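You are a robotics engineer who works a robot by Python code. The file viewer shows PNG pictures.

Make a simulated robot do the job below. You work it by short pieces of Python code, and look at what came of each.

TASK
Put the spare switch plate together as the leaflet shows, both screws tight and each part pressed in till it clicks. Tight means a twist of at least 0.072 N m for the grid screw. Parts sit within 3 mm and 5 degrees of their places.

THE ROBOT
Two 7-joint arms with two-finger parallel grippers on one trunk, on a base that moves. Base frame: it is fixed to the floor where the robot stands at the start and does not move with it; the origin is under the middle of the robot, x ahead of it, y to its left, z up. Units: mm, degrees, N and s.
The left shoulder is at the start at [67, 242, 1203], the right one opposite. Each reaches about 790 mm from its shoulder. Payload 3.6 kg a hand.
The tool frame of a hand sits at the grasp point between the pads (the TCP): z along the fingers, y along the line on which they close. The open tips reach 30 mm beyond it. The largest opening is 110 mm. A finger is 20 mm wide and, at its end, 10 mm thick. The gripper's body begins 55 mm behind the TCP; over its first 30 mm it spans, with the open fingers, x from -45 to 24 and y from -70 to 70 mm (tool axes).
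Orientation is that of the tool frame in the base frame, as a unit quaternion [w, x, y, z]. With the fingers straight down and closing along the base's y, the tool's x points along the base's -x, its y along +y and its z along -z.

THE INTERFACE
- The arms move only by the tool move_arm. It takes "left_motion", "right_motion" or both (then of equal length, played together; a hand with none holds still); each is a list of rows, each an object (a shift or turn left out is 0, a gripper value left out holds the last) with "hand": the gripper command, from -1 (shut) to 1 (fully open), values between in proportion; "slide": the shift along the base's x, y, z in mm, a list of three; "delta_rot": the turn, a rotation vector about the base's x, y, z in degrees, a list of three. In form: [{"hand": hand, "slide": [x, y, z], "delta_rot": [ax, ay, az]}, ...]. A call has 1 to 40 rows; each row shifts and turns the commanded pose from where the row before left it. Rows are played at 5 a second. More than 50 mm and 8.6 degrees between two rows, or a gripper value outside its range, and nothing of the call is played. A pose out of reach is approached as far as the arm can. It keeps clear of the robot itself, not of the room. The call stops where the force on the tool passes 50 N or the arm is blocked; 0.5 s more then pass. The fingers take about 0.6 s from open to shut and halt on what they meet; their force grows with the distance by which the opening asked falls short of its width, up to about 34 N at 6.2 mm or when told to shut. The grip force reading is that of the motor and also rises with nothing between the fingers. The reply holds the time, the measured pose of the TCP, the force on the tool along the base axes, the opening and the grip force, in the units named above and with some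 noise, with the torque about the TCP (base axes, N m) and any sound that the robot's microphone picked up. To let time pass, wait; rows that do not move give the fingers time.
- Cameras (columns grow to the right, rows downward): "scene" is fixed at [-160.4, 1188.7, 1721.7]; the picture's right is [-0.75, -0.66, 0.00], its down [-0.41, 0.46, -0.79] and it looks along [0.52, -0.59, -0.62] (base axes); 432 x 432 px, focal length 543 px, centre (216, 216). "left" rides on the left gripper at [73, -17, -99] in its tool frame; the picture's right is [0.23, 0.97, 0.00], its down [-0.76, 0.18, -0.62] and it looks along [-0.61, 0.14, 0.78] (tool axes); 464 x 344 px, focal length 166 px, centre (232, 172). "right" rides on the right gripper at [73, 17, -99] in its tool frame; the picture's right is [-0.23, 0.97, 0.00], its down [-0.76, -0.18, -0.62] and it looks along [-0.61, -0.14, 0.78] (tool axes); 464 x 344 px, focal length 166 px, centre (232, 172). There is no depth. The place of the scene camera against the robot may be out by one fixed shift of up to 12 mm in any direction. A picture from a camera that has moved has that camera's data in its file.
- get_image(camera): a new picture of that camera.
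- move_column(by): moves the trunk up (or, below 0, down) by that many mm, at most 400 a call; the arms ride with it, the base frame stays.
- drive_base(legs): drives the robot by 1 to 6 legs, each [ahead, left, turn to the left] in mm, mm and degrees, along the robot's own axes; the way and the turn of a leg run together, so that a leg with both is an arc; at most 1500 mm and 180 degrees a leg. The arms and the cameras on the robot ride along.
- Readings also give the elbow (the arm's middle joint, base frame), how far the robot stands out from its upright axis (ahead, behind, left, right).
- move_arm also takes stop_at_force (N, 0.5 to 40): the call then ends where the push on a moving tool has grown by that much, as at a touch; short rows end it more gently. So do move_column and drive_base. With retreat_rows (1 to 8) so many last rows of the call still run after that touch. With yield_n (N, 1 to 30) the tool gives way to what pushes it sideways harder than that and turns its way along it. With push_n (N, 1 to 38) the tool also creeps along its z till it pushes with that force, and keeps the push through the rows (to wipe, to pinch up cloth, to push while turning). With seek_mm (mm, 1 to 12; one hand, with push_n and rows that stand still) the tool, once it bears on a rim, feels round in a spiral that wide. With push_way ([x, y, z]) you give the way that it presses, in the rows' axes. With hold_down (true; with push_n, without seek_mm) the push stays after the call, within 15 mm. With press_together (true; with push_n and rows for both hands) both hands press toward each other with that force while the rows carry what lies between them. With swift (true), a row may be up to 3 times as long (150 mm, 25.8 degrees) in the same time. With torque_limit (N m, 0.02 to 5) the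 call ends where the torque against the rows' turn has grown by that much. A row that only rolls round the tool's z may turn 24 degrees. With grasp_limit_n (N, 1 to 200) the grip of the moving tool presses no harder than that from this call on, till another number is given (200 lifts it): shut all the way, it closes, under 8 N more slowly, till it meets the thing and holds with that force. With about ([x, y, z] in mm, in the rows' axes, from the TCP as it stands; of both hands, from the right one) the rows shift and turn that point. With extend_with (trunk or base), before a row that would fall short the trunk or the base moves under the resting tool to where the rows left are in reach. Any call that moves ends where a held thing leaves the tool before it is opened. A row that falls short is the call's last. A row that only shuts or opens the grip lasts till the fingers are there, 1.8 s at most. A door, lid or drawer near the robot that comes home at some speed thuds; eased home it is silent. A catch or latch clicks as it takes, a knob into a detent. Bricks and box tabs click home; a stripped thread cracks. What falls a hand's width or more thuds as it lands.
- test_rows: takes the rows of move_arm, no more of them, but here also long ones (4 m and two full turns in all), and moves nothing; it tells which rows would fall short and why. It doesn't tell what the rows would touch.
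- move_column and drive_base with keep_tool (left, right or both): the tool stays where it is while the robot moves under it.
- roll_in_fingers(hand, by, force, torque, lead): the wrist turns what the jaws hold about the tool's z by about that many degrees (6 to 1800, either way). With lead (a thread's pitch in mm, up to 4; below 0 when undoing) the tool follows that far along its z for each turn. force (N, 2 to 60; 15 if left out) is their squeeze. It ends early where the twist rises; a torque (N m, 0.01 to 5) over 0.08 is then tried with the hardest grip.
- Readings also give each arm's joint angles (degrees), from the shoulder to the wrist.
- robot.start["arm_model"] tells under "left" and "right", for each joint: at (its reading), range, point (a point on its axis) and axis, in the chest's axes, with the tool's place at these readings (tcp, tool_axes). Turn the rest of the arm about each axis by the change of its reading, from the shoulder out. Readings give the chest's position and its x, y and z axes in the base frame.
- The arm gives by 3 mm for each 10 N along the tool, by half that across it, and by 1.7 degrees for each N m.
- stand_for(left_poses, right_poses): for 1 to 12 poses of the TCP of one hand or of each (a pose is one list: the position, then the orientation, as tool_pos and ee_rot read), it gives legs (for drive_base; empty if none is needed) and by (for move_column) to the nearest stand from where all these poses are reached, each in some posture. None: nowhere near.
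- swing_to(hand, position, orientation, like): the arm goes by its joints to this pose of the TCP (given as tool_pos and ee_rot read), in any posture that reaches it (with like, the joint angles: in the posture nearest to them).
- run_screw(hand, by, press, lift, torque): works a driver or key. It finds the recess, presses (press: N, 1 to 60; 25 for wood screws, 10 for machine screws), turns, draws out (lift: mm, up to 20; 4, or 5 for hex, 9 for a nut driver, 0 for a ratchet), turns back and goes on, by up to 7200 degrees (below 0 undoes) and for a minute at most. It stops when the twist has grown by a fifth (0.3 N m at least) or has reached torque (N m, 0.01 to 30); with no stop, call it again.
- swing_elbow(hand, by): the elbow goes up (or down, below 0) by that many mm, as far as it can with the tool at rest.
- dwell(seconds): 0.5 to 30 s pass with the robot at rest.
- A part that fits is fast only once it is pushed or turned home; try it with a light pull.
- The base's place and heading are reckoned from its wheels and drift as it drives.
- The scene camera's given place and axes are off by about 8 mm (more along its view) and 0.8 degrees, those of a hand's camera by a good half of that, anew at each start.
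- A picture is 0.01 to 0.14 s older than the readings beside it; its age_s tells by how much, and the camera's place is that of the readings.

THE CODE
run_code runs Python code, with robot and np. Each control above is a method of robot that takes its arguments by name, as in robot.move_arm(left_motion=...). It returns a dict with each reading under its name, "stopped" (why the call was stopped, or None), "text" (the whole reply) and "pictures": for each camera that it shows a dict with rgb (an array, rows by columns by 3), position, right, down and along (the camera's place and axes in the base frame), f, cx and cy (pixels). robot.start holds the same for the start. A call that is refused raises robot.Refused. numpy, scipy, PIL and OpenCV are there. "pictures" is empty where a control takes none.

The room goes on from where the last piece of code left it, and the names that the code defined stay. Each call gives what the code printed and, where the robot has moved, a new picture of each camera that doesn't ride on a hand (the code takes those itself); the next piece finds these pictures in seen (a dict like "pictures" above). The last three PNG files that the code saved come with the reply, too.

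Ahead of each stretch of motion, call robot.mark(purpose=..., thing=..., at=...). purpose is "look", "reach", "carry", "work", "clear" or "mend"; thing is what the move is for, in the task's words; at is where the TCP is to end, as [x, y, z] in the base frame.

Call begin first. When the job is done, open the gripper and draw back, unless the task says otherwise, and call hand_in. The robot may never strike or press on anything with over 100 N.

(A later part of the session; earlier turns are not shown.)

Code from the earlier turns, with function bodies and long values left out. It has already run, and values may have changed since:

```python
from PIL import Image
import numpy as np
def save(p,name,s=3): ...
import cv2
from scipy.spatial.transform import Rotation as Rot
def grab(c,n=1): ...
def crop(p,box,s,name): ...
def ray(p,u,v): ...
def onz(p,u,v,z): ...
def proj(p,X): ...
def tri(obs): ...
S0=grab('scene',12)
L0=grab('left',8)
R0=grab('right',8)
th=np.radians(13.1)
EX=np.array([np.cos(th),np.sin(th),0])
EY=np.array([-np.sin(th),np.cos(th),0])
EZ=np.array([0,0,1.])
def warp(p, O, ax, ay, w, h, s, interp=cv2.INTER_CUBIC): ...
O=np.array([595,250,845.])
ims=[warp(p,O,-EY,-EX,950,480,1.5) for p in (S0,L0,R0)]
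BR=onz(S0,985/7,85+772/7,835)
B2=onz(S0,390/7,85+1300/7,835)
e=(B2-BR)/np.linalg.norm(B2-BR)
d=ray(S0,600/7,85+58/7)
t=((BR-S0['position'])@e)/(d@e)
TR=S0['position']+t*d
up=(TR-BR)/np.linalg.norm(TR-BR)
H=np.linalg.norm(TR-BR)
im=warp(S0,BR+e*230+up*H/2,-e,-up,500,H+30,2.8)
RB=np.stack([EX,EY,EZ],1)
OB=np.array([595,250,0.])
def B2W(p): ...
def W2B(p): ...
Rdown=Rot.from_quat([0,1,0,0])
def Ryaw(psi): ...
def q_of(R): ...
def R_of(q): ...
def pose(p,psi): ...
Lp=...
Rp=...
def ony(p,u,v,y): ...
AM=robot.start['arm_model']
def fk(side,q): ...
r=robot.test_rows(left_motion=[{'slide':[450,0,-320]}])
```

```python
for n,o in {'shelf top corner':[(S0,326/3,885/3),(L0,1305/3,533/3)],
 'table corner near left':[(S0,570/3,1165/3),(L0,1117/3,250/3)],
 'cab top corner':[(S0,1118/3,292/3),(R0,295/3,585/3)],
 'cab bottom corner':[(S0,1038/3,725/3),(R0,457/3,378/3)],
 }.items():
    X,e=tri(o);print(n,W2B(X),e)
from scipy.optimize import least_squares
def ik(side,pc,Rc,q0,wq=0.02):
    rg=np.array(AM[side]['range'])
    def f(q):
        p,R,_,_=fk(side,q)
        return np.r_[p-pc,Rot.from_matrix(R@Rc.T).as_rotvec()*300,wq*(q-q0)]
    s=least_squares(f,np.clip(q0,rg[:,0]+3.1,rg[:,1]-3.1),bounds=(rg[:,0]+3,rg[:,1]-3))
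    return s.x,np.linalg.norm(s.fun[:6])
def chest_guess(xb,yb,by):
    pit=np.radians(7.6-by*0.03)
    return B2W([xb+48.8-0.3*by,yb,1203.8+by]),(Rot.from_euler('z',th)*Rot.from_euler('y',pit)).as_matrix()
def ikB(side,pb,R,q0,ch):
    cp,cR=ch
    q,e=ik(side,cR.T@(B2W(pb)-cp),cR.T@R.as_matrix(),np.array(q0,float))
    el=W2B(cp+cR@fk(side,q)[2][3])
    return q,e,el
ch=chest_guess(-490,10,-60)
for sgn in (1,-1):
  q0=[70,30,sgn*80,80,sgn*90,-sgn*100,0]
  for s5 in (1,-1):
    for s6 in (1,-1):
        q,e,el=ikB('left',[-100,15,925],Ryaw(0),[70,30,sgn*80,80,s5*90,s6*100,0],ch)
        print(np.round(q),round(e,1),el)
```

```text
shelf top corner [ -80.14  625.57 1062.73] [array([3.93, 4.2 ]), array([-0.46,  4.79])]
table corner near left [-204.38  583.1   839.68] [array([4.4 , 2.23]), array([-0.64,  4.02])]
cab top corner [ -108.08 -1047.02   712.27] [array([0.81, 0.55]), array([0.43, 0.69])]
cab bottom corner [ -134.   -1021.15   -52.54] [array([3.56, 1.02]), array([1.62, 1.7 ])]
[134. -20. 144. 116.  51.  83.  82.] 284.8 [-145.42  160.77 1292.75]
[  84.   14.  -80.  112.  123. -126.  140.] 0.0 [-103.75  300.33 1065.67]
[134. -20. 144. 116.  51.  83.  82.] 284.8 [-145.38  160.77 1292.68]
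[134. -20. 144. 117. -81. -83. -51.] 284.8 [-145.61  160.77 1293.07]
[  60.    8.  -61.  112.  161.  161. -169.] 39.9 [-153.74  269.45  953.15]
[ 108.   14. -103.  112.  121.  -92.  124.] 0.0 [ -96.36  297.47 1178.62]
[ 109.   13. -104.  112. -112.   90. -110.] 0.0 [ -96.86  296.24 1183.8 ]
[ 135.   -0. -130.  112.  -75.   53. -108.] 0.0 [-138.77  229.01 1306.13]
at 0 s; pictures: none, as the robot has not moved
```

```python
LP=[([153,122,880],-55),([150,227,900],-10),([27,358,885],0),([-147,408,880],0),([-149,285,880],17),([-100,15,925],-90),([-100,15,925],0),([-100,15,925],90),([-100,130,1080],0),([-100,-100,1080],0),([-100,-100,1080],-90),([-100,-70,930],-90),([-10,188,900],-95),([23,255,880],-120)]
RP=[([67,-22,880],30),([97,-175,880],90),([30,-360,880],0),([-165,-400,900],20),([-100,130,935],0),([-100,15,930],90),([-100,15,930],0),([-100,15,930],-90),([-100,-70,930],90),([-55,-280,890],0),([-73,-392,900],-30),([-73,-392,900],60),([-73,-392,900],150)]
for q0 in ([105,20,-90,100,110,-105,120],[105,20,-90,100,-110,105,-110]):
    print('left',q0)
    for p,ps in LP:
        q,e,el=ikB('left',p,Ryaw(ps),q0,ch);print(p,ps,np.round(q),round(e,1),np.round(el))
q0=[105,20,-90,100,-100,110,-126]
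for p,ps in RP:
    q,e,el=ikB('right',p,Ryaw(ps),q0,ch);print(p,ps,np.round(q),round(e,1),np.round(el))
```

```text
left [105, 20, -90, 100, 110, -105, 120]
[153, 122, 880] -55 [  88.    8.  -80.   45.  110. -107.   15.] 0.0 [ -96.  269. 1086.]
[150, 227, 900] -10 [  90.   24.  -81.   56.  115. -109.   56.] 0.0 [-111.  353. 1098.]
[27, 358, 885] 0 [  89.   59.  -88.   95.  115. -101.   68.] 0.0 [-221.  504. 1109.]
[-147, 408, 880] 0 [  95.   91. -101.  130.  108.  -94.   67.] 0.0 [-382.  564. 1134.]
[-149, 285, 880] 17 [  93.   72. -100.  139.  106.  -97.  115.] 0.0 [-279.  538. 1121.]
[-100, 15, 925] -90 [  87.   15.  -83.  112.  122. -121.   47.] 0.0 [-101.  302. 1080.]
[-100, 15, 925] 0 [ 100.   15.  -96.  112.  120. -102.  129.] 0.0 [ -95.  303. 1143.]
[-100, 15, 925] 90 [ 146.  -11. -141.  112.  152.  -38.  169.] 0.0 [-179.  173. 1344.]
[-100, 130, 1080] 0 [ 122.   36.  -90.  120.  150. -113.  121.] 0.0 [-157.  413. 1246.]
[-100, -100, 1080] 0 [ 120.   -6.  -87.   85.  147. -113.  129.] 0.0 [-116.  188. 1248.]
[-100, -100, 1080] -90 [ 106.   -9.  -73.   85.  146. -135.   56.] 0.0 [-103.  177. 1186.]
[-100, -70, 930] -90 [  88.   -1.  -83.   97.  121. -122.   48.] 0.0 [ -98.  217. 1083.]
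[-10, 188, 900] -95 [  81.   41.  -76.  108.  117. -118.    9.] 0.0 [-160.  434. 1067.]
[23, 255, 880] -120 [  77.   46.  -72.   99.  113. -115.  -32.] 0.0 [-183.  458. 1058.]
left [105, 20, -90, 100, -110, 105, -110]
[153, 122, 880] -55 [ 121.    8. -143.   87.  -90.   45. -169.] 111.5 [-106.  279. 1233.]
[150, 227, 900] -10 [ 113.   24. -128.   71.  -90.   74. -169.] 35.2 [-113.  356. 1194.]
[27, 358, 885] 0 [ 107.   57. -113.   95. -113.   87. -169.] 0.0 [-213.  499. 1156.]
[-147, 408, 880] 0 [  94.   91. -100.  130. -128.   93. -169.] 0.0 [-382.  564. 1134.]
[-149, 285, 880] 17 [  98.   71. -105.  139. -132.   95. -123.] 0.0 [-277.  538. 1129.]
[-100, 15, 925] -90 [ 138.   -4. -133.  122.  -90.   40. -169.] 53.5 [-151.  211. 1321.]
[-100, 15, 925] 0 [ 103.   15.  -98.  112. -120.   99. -113.] 0.0 [ -95.  302. 1154.]
[-100, 15, 925] 90 [  91.   15.  -86.  112. -136.  116.  -33.] 0.0 [ -98.  304. 1095.]
[-100, 130, 1080] 0 [ 121.   36.  -88.  120. -106.  115. -134.] 0.0 [-154.  413. 1240.]
[-100, -100, 1080] 0 [ 120.   -6.  -87.   85. -107.  113. -125.] 0.0 [-117.  188. 1249.]
[-100, -100, 1080] -90 [ 139.   -3. -103.  112.  -90.   69. -169.] 117.1 [-159.  206. 1331.]
[-100, -70, 930] -90 [ 133.  -11. -123.  111.  -90.   50. -169.] 64.4 [-142.  170. 1293.]
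[-10, 188, 900] -95 [ 131.   19. -144.  128. -123.   48. -169.] 116.9 [-136.  336. 1279.]
[23, 255, 880] -120 [ 127.   18. -144.  131. -143.   53. -169.] 213.7 [-126.  334. 1260.]
[67, -22, 880] 30 [ 111.    5. -123.   75.  -90.   74. -169.] 8.4 [ -94. -237. 1188.]
[97, -175, 880] 90 [ 123.   21. -144.  110. -126.   43. -169.] 153.7 [-121. -326. 1236.]
[30, -360, 880] 0 [ 125.   50. -142.   92.  -92.   69. -169.] 0.6 [-202. -461. 1211.]
[-165, -400, 900] 20 [ 135.   83. -144.  136. -132.   92. -169.] 63.4 [-347. -540. 1152.]
[-100, 130, 935] 0 [ 103.   -8.  -97.   88. -117.  100. -115.] 0.0 [-100. -158. 1158.]
[-100, 15, 930] 90 [ 138.   -4. -131.  121.  -90.   42. -169.] 55.8 [-150. -189. 1319.]
[-100, 15, 930] 0 [ 102.   13.  -97.  110. -120.  100. -114.] 0.0 [ -93. -272. 1153.]
[-100, 15, 930] -90 [  90.   13.  -84.  110. -138.  119.  -34.] 0.0 [ -97. -273. 1092.]
[-100, -70, 930] 90 [ 145.    1. -144.  131.  -91.   30. -169.] 51.4 [-170. -219. 1349.]
[-55, -280, 890] 0 [ 102.   63. -105.  118. -123.   94. -152.] 0.0 [-237. -497. 1141.]
[-73, -392, 900] -30 [ 100.   80. -100.  115. -124.   97. -144.] 0.0 [-321. -534. 1136.]
[-73, -392, 900] 60 [ 125.   58. -144.  132. -137.   73. -169.] 146.4 [-230. -486. 1198.]
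[-73, -392, 900] 150 [ 148.  -20. -144.  141. -125.   37. -169.] 339.5 [-196. -109. 1341.]
at 0 s; pictures: none, as the robot has not moved
```

```python
LAST={}
def upd(r,quiet=False):
    for k,v in r.items():
        if k not in('pictures',): LAST[k]=v
    if not quiet: brief(r)
    return r
def brief(r,sides=('left','right')):
    t=r['text'].split('\n')
    keys=('time_s','left_','right_','trunk travel','robot x','stands out','chest')
    print('stopped:',r.get('stopped'),'|',' / '.join(l for l in t if not l.startswith(keys)),'| t',r.get('time_s'))
    for s in sides:
        if s+'_tool_pos' in r:
            R=Rot.from_matrix(RB.T)*R_of(r[s+'_ee_rot'])*Rdown.inv()
            print(' ',s,'pB',W2B(r[s+'_tool_pos']),'ypr',R.as_euler('ZYX',degrees=True),'F',RB.T@np.array(r[s+'_wrist_force']),'T',RB.T@np.array(r[s+'_wrist_torque']),'w',r[s+'_width'],r[s+'_finger_force'],'q',np.round(r[s+'_joint angles']))
robot.mark(purpose='reach',thing='switch plate parts on the table',at=[float(a) for a in B2W([-77,347,1148])])
r=upd(robot.drive_base(legs=[[132,136,13.1]]))
print(r['text'])
r=upd(robot.move_column(by=-60))
print(r['text'])
S1=grab('scene',6);L1=grab('left',6);R1=grab('right',6)
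save(S1,'a.png',2);save(L1,'b.png');save(R1,'c.png')
```

```text
stopped: None |  | t 2.4
  left pB [-162.12  432.81 1206.2 ] ypr [-0.24  0.    0.  ] F [-0.13  0.75 -0.5 ] T [0.02 0.01 0.  ] w 110.0 0.0 q [  23.  132.   -6.  116.  163. -101.   47.]
  right pB [-140.68    9.64 1206.6 ] ypr [-0.36  0.11  0.01] F [ 0.25 -0.26  0.  ] T [-0.    0.04  0.02] w 110.0 0.1 q [ 131.   14.  -89.  104.  -92.  111. -126.]
time_s: 2.4
left_tool_pos: [339.0, 634.8, 1206.2]
left_ee_rot: [0.0, -0.112, 0.994, 0.0]
left_wrist_force: [-0.3, 0.7, -0.5]
left_wrist_torque: [0.02, 0.02, 0.0]
left_width: 110.0
left_finger_force: 0.0
left_joint angles: [23.0, 131.7, -5.7, 115.9, 162.9, -101.0, 46.8]
left_elbow: [45.7, 623.3, 1408.4]
right_tool_pos: [455.8, 227.5, 1206.6]
right_ee_rot: [-0.001, -0.111, 0.994, 0.0]
right_wrist_force: [0.3, -0.2, 0.0]
right_wrist_torque: [-0.01, 0.04, 0.02]
right_width: 110.0
right_finger_force: 0.1
right_joint angles: [131.1, 14.2, -88.7, 103.6, -92.3, 111.4, -126.1]
right_elbow: [496.7, -60.1, 1375.4]
trunk travel left (down, up): [-318.0, 445.0]
robot x, y, heading: [115.1, 151.2, 12.9]
stands out: [412.0, 305.0, 552.0, 339.0]
chest position: [161.3, 164.4, 1204.7]
chest axes: [[0.9666, 0.2194, -0.1324], [-0.2215, 0.9752, -0.0008], [0.1289, 0.0301, 0.9912]]
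stopped: None |  | t 3.7
  left pB [-163.36  432.79 1147.3 ] ypr [-0.24  0.    0.  ] F [ 0.35 -0.7  -0.7 ] T [ 0.03 -0.02  0.  ] w 110.0 0.1 q [  31.  134.  -10.  119.  164. -100.   45.]
  right pB [-143.4     9.86 1147.8 ] ypr [-0.36  0.    0.  ] F [-0.83  0.4  -0.3 ] T [ 0.02 -0.01 -0.02] w 110.0 0.0 q [ 135.   14.  -87.  107.  -91.  111. -122.]
time_s: 3.7
left_tool_pos: [337.8, 634.5, 1147.3]
left_ee_rot: [0.0, -0.112, 0.994, 0.0]
left_wrist_force: [0.5, -0.6, -0.7]
left_wrist_torque: [0.03, -0.01, 0.0]
left_width: 110.0
left_finger_force: 0.1
left_joint angles: [30.9, 134.0, -10.3, 118.9, 163.6, -99.7, 44.6]
left_elbow: [49.3, 615.3, 1357.2]
right_tool_pos: [453.1, 227.1, 1147.8]
right_ee_rot: [0.0, -0.111, 0.994, 0.0]
right_wrist_force: [-0.9, 0.2, -0.3]
right_wrist_torque: [0.02, -0.01, -0.02]
right_width: 110.0
right_finger_force: 0.0
right_joint angles: [134.7, 14.4, -87.1, 107.0, -91.0, 110.6, -122.1]
right_elbow: [512.5, -59.4, 1317.6]
trunk travel left (down, up): [-258.0, 505.0]
robot x, y, heading: [114.9, 150.9, 12.9]
stands out: [420.0, 305.0, 543.0, 342.0]
chest position: [179.3, 166.8, 1146.8]
chest axes: [[0.9584, 0.2174, -0.1851], [-0.2213, 0.9752, -0.0001], [0.1805, 0.0411, 0.9827]]
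at 4 s; pictures: scene, a.png, b.png, c.png
```

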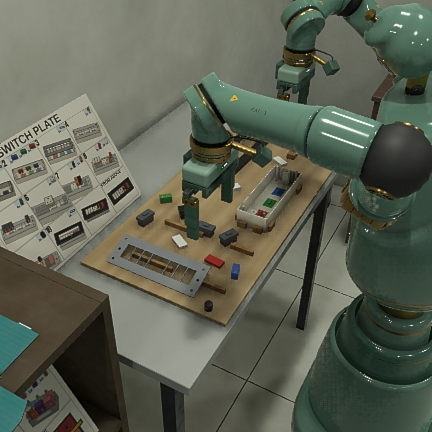

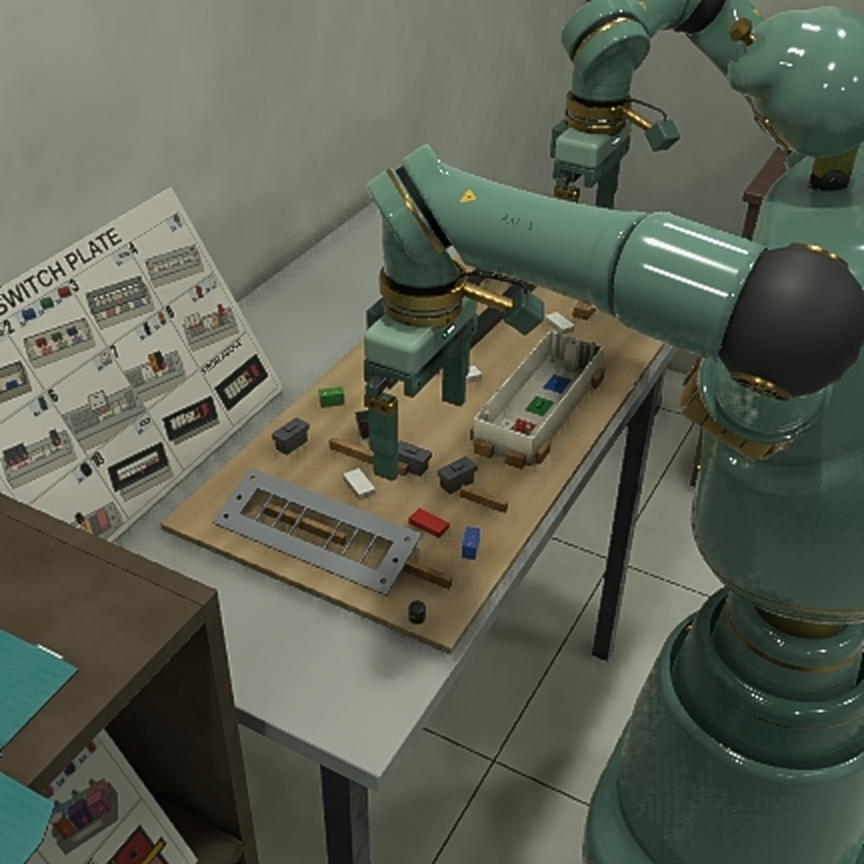

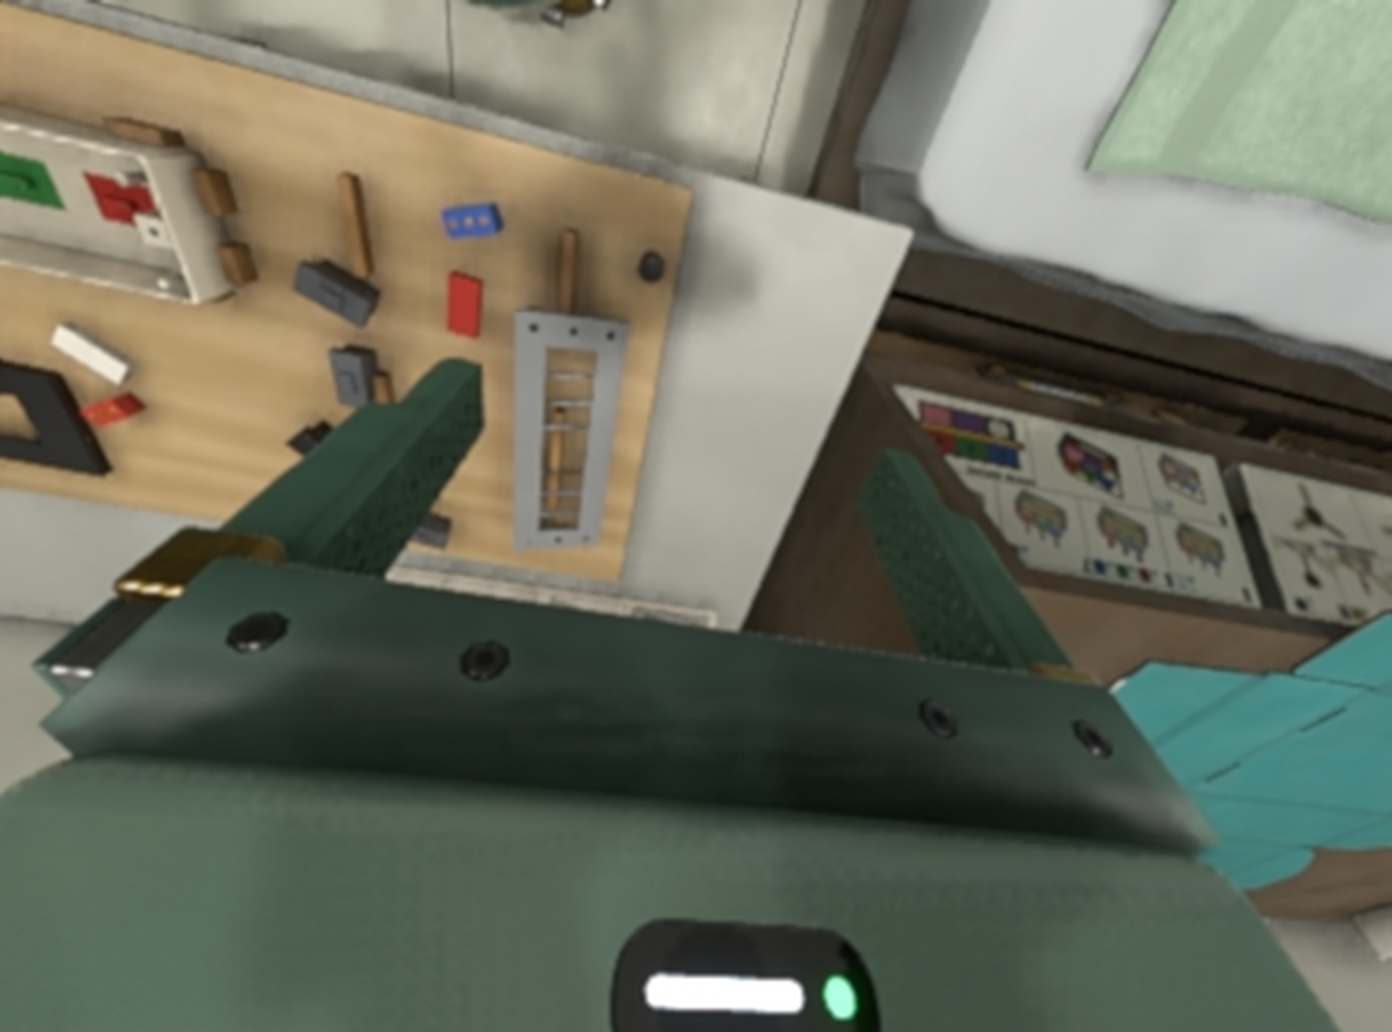

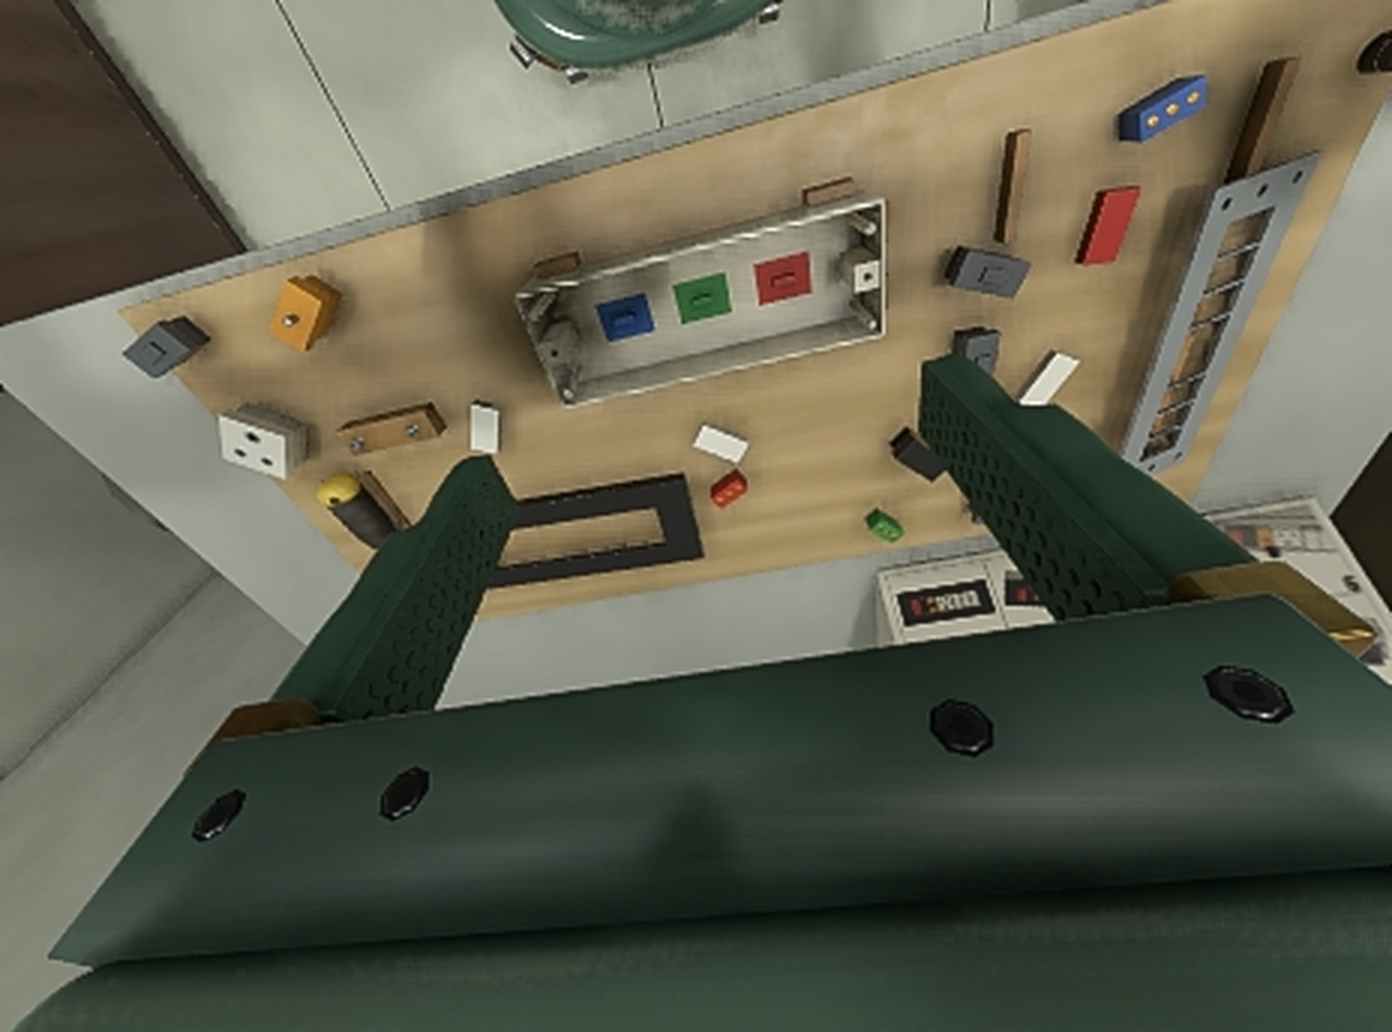

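```python
def chest():
    return np.array(LAST['chest position']),np.array(LAST['chest axes']).T
for i in range(4):
    p=robot.get_image(camera='left')['pictures']['left'];print(p['position'],p['along']*100,p['right']*100)
def Rb(psi,pitch=0,roll=0):
    # board-frame yaw, then tilt about board y (pitch>0: fingers point away from the robot) and x
    return Rot.from_euler('z',th)*Rot.from_euler('xy',[roll,-pitch],degrees=True)*Rot.from_euler('z',psi,degrees=True)*Rdown
Rl=Rb(0,42)
pl=[205,325,1045]
q,e,el=ikB('left',pl,Rl,[95,30,-85,80,110,-80,70],chest());print(q,e,el,Rl.apply([0,0,1])@RB)
camp=B2W(pl)+Rl.apply([73,-17,-99]);print(W2B(camp))
cam={'position':camp,'right':Rl.apply([.23,.97,0]),'down':Rl.apply([-.76,.18,-.62]),'along':Rl.apply([-.61,.14,.78]),'f':166.2,'cx':232,'cy':172}
LBR=W2B(BR);lup=np.array([.46,0,.888])
for a,b in [(0,0),(420,0),(0,280),(420,280),(260,137),(55,47)]:
    print(a,b,3*proj(cam,B2W(LBR+[0,a,0]+b*lup)))
```

```text
[ 269.6  601.9 1245.3] [ 56.06  27.48 -78.11] [-43.79  89.9    0.2 ]
[ 269.6  601.9 1245.3] [ 56.06  27.48 -78.11] [-43.79  89.9    0.2 ]
[ 269.6  601.9 1245.3] [ 56.06  27.48 -78.11] [-43.79  89.9    0.2 ]
[ 269.6  601.9 1245.3] [ 56.06  27.48 -78.11] [-43.79  89.9    0.2 ]
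[101.29  48.1  -83.11  83.07  84.88 -74.84  60.75] 0.003920631377659874 [-172.25  466.16 1149.49] [ 0.67  0.   -0.74]
[  84.51  308.   1069.72]
0 0 [ 162.36 -199.37]
420 0 [1203.71  154.81]
0 280 [219.39 559.15]
420 280 [969.48 673.23]
260 137 [787.4  383.73]
55 47 [338.38  25.04]
at 4 s; pictures: none, as the robot has not moved
```

```python
def L3(a): return [float(x) for x in a]
pl=[200,305,1035]
q,e,el=ikB('left',pl,Rl,[95,30,-85,80,110,-80,70],chest());print(q,e)
robot.mark(purpose='look',thing='leaflet',at=L3(B2W(pl)))
r=upd(robot.swing_to(hand='left',position=L3(B2W(pl)),orientation=q_of(Rl),like=L3(q)))
L2=grab('left',16)
save(L2,'a.png')
e_=(B2-BR)/np.linalg.norm(B2-BR)
Image.fromarray(warp(L2,BR+e_*215+up*H/2,-e_,-up,480,H+40,3)).save('b.png')
```

```text
[100.47  47.09 -83.75  85.7   82.69 -75.43  65.15] 0.0044672703001830205
stopped: None |  | t 7.4
  left pB [ 199.26  305.18 1034.5 ] ypr [ -0.19 -41.76  -0.01] F [-0.49  0.53  0.4 ] T [-0.01 -0.04  0.  ] w 110.0 0.1 q [ 99.  47. -81.  86.  83. -78.  65.]
  right pB [-141.42    7.76 1147.3 ] ypr [-0.36  0.11  0.01] F [-0.26 -0.66 -0.6 ] T [ 0.01 -0.02 -0.03] w 110.0 0.0 q [ 135.   14.  -87.  107.  -91.  111. -122.]
at 7 s; pictures: scene, a.png, b.png
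```

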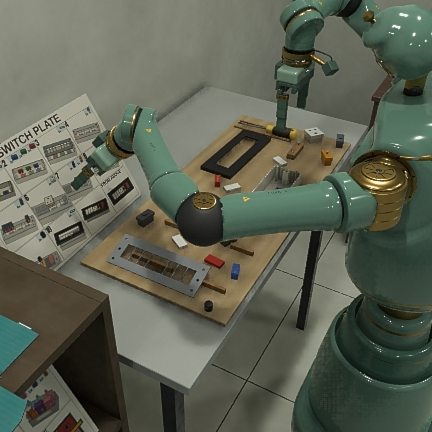

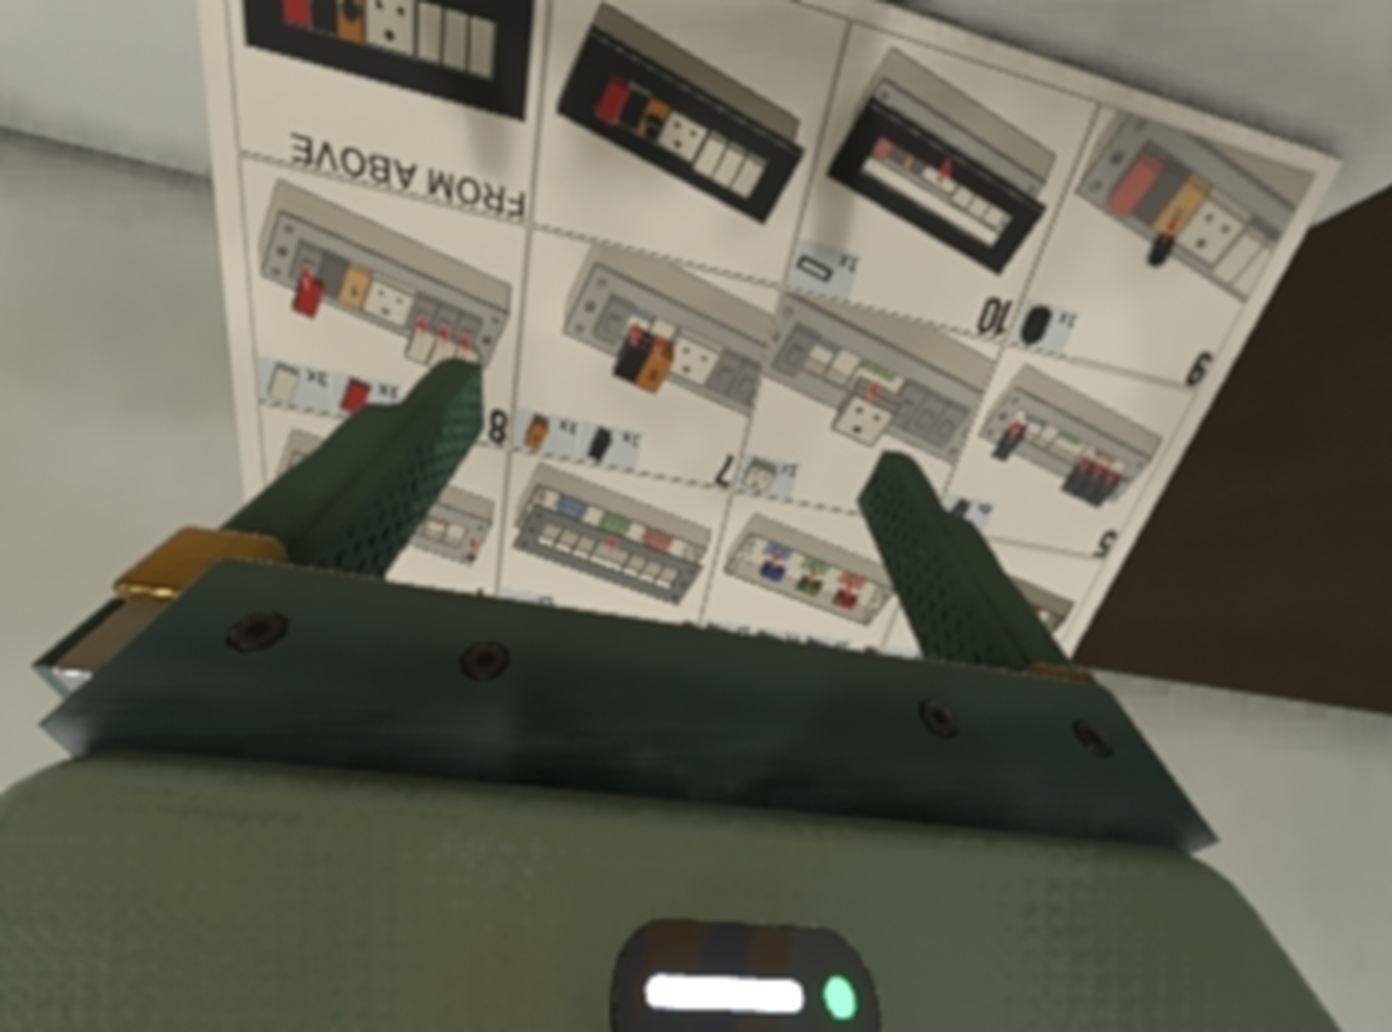

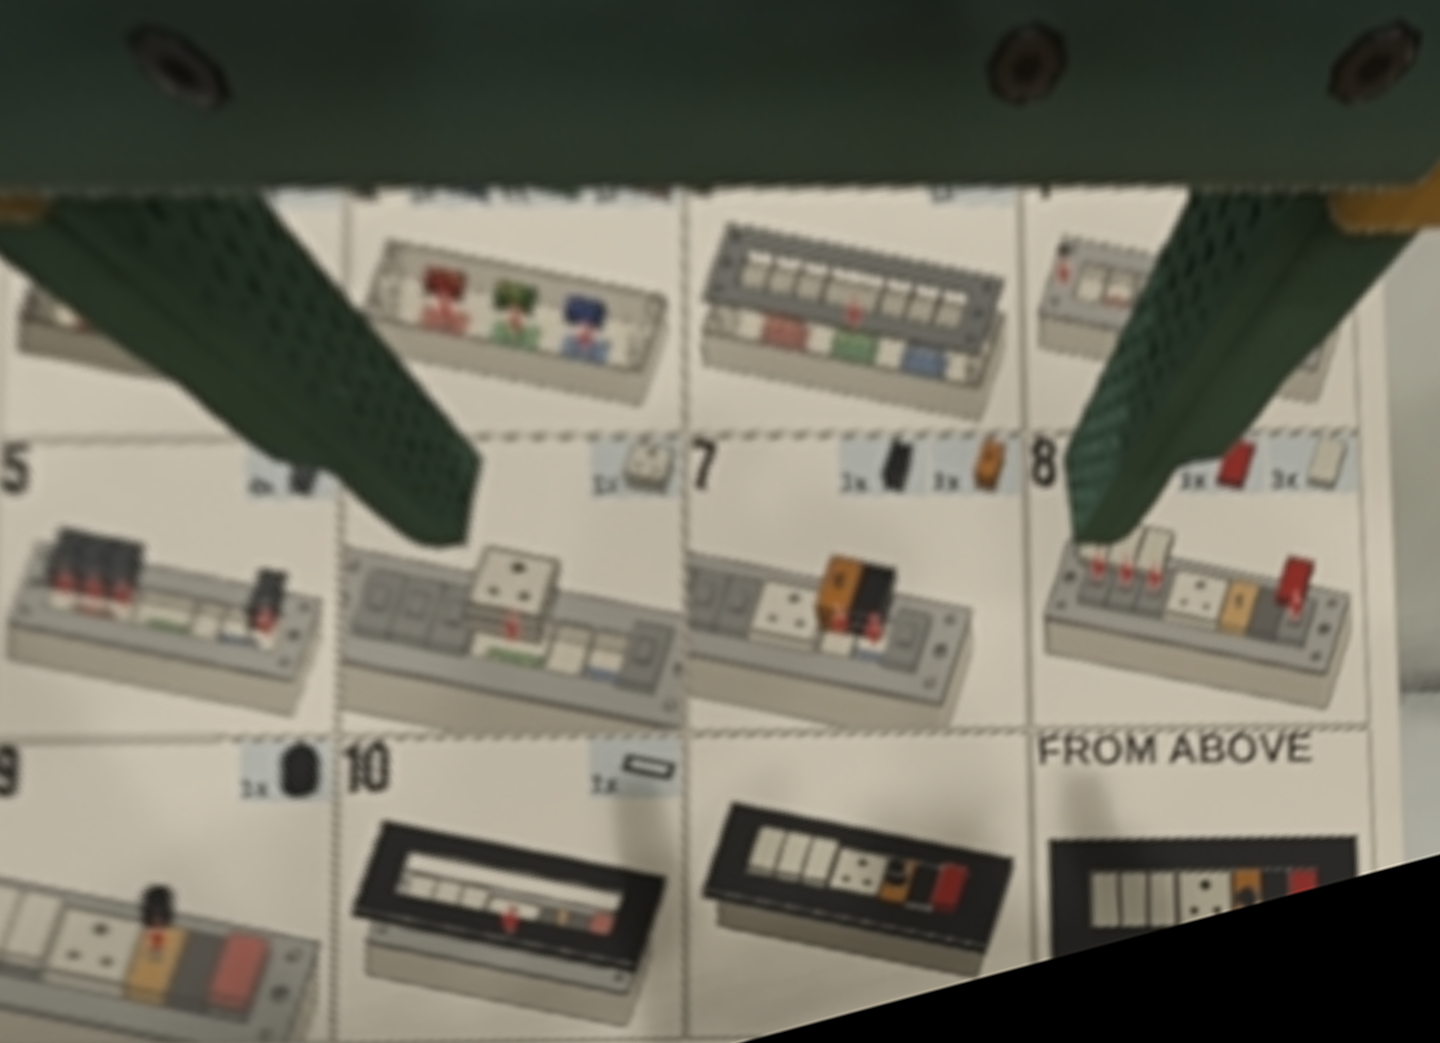

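```python
from PIL import ImageDraw
from scipy import ndimage as ndi
CAL={'left':np.zeros(6),'right':np.zeros(6),'scene':np.zeros(6)}
V={}
def reg(name,p,side):
    R=np.stack([p['right'],p['down'],p['along']],1);U,_,Vt=np.linalg.svd(R);R=RB.T@(U@Vt)
    V[name]=dict(rgb=p['rgb'],side=side,R0=R,t0=W2B(p['position']),f=p['f'],cx=p['cx'],cy=p['cy'],d=np.zeros(6),w=LAST.get(side+'_width'))
    if side!='scene':
        V[name]['tp']=W2B(LAST[side+'_tool_pos']);V[name]['tR']=RB.T@R_of(LAST[side+'_ee_rot']).as_matrix()
    return V[name]
def cam(n,cal=None,d=None):
    v=V[n];c=(CAL[v['side']] if cal is None else cal)+(v['d'] if d is None else d)
    R=v['R0']@Rot.from_rotvec(np.radians(c[3:])).as_matrix();t=v['t0']+v['R0']@c[:3]
    return dict(rgb=v['rgb'],position=t,right=R[:,0],down=R[:,1],along=R[:,2],f=v['f'],cx=v['cx'],cy=v['cy'])
def snap(name,side,n=8):
    return reg(name,grab(side,n),side)
for n,p,s in [('S0',S0,'scene'),('S1',S1,'scene'),('L0',L0,'left'),('R0',R0,'right'),('L1',L1,'left'),('R1',R1,'right'),('L2',L2,'left')]: reg(n,p,s)
def top(n,x,y,z,w=100,h=None,s=8,grid=10,lines=(),gain=1.0,gam=1.0):
    # true top view of the plane z: up = +x (board), left = +y
    h=h or w
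    im=warp(cam(n),np.array([x,y,z],float),np.array([0,-1.,0]),np.array([-1.,0,0]),w,h,s)
    im=(255*(np.clip(im/255*gain,0,1))**gam).astype(np.uint8)
    im=Image.fromarray(im);d=ImageDraw.Draw(im)
    U=lambda yy:(y+w/2-yy)*s;Vv=lambda xx:(x+h/2-xx)*s
    for yy in np.arange(np.ceil((y-w/2)/grid)*grid,y+w/2,grid):
        d.line([U(yy),0,U(yy),8],fill=(255,255,0));d.text((U(yy)-8,9),'%d'%yy,fill=(255,255,0))
        for xx in np.arange(np.ceil((x-h/2)/grid)*grid,x+h/2,grid):
            d.line([U(yy)-1,Vv(xx),U(yy)+1,Vv(xx)],fill=(0,255,255))
    for xx in np.arange(np.ceil((x-h/2)/grid)*grid,x+h/2,grid):
        d.line([0,Vv(xx),8,Vv(xx)],fill=(255,255,0));d.text((10,Vv(xx)-5),'%d'%xx,fill=(255,255,0))
    c=cam(n)
    for A,B in lines:
        P=[]
        for Q in (A,B):
            Q=np.array(Q,float);dd=Q-c['position'];Q=c['position']+dd*(z-c['position'][2])/dd[2];P+= [U(Q[1]),Vv(Q[0])]
        d.line(P,fill=(255,0,255))
    d.text((im.width-70,im.height-14),'%s z%.0f'%(n,z),fill=(255,255,255))
    return im
def tile(ims,name,cols=None):
    cols=cols or len(ims);rows=-(-len(ims)//cols)
    w=max(i.width for i in ims);h=max(i.height for i in ims)
    o=Image.new('RGB',(w*cols,h*rows))
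    for k,i in enumerate(ims): o.paste(i,((k%cols)*w,(k//cols)*h))
    o.save(name)
def zoom(n,u,v,r=30,s=10,lines=(),pts=(),rv=None,gain=1.0,gam=1.0):
    rv=rv or r
    u0=int(round(u-r));v0=int(round(v-rv))
    a=(255*np.clip(V[n]['rgb']/255*gain,0,1)**gam).astype(np.uint8)
    im=Image.fromarray(a).crop((u0,v0,u0+2*r,v0+2*rv)).resize((2*r*s,2*rv*s),Image.BICUBIC);d=ImageDraw.Draw(im)
    for uu in range(-(-u0//10)*10,u0+2*r,10): d.line([(uu-u0)*s,0,(uu-u0)*s,8],fill=(255,255,0));d.text(((uu-u0)*s-8,9),str(uu),fill=(255,255,0))
    for vv in range(-(-v0//10)*10,v0+2*rv,10): d.line([0,(vv-v0)*s,8,(vv-v0)*s],fill=(255,255,0));d.text((10,(vv-v0)*s-5),str(vv),fill=(255,255,0))
    c=cam(n)
    for A,B in lines:
        q=(proj(c,np.array([A,B],float))-[u0,v0])*s;d.line(list(q.ravel()),fill=(255,0,255))
    for q in pts:
        q=(np.array(q)-[u0,v0])*s;d.ellipse([q[0]-1.5,q[1]-1.5,q[0]+1.5,q[1]+1.5],fill=(0,255,0))
    d.text((im.width-50,im.height-14),'%s %d,%d'%(n,u0,v0),fill=(255,255,255))
    return im
def zoomX(n,X,r=30,s=10,**k):
    u,v=proj(cam(n),X);return zoom(n,u,v,r,s,**k)
tile([top('R1',-100,15,898,300,140,4.8,20),top('R1',-100,15,850,300,140,4.8,20)],'a.png',1)
tile([top('R1',0,210,868,480,400,3,20)],'b.png')
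tile([top('L1',0,260,868,400,400,3.4,20)],'c.png')
```

```text
at 7 s; pictures: a.png, b.png, c.png
```

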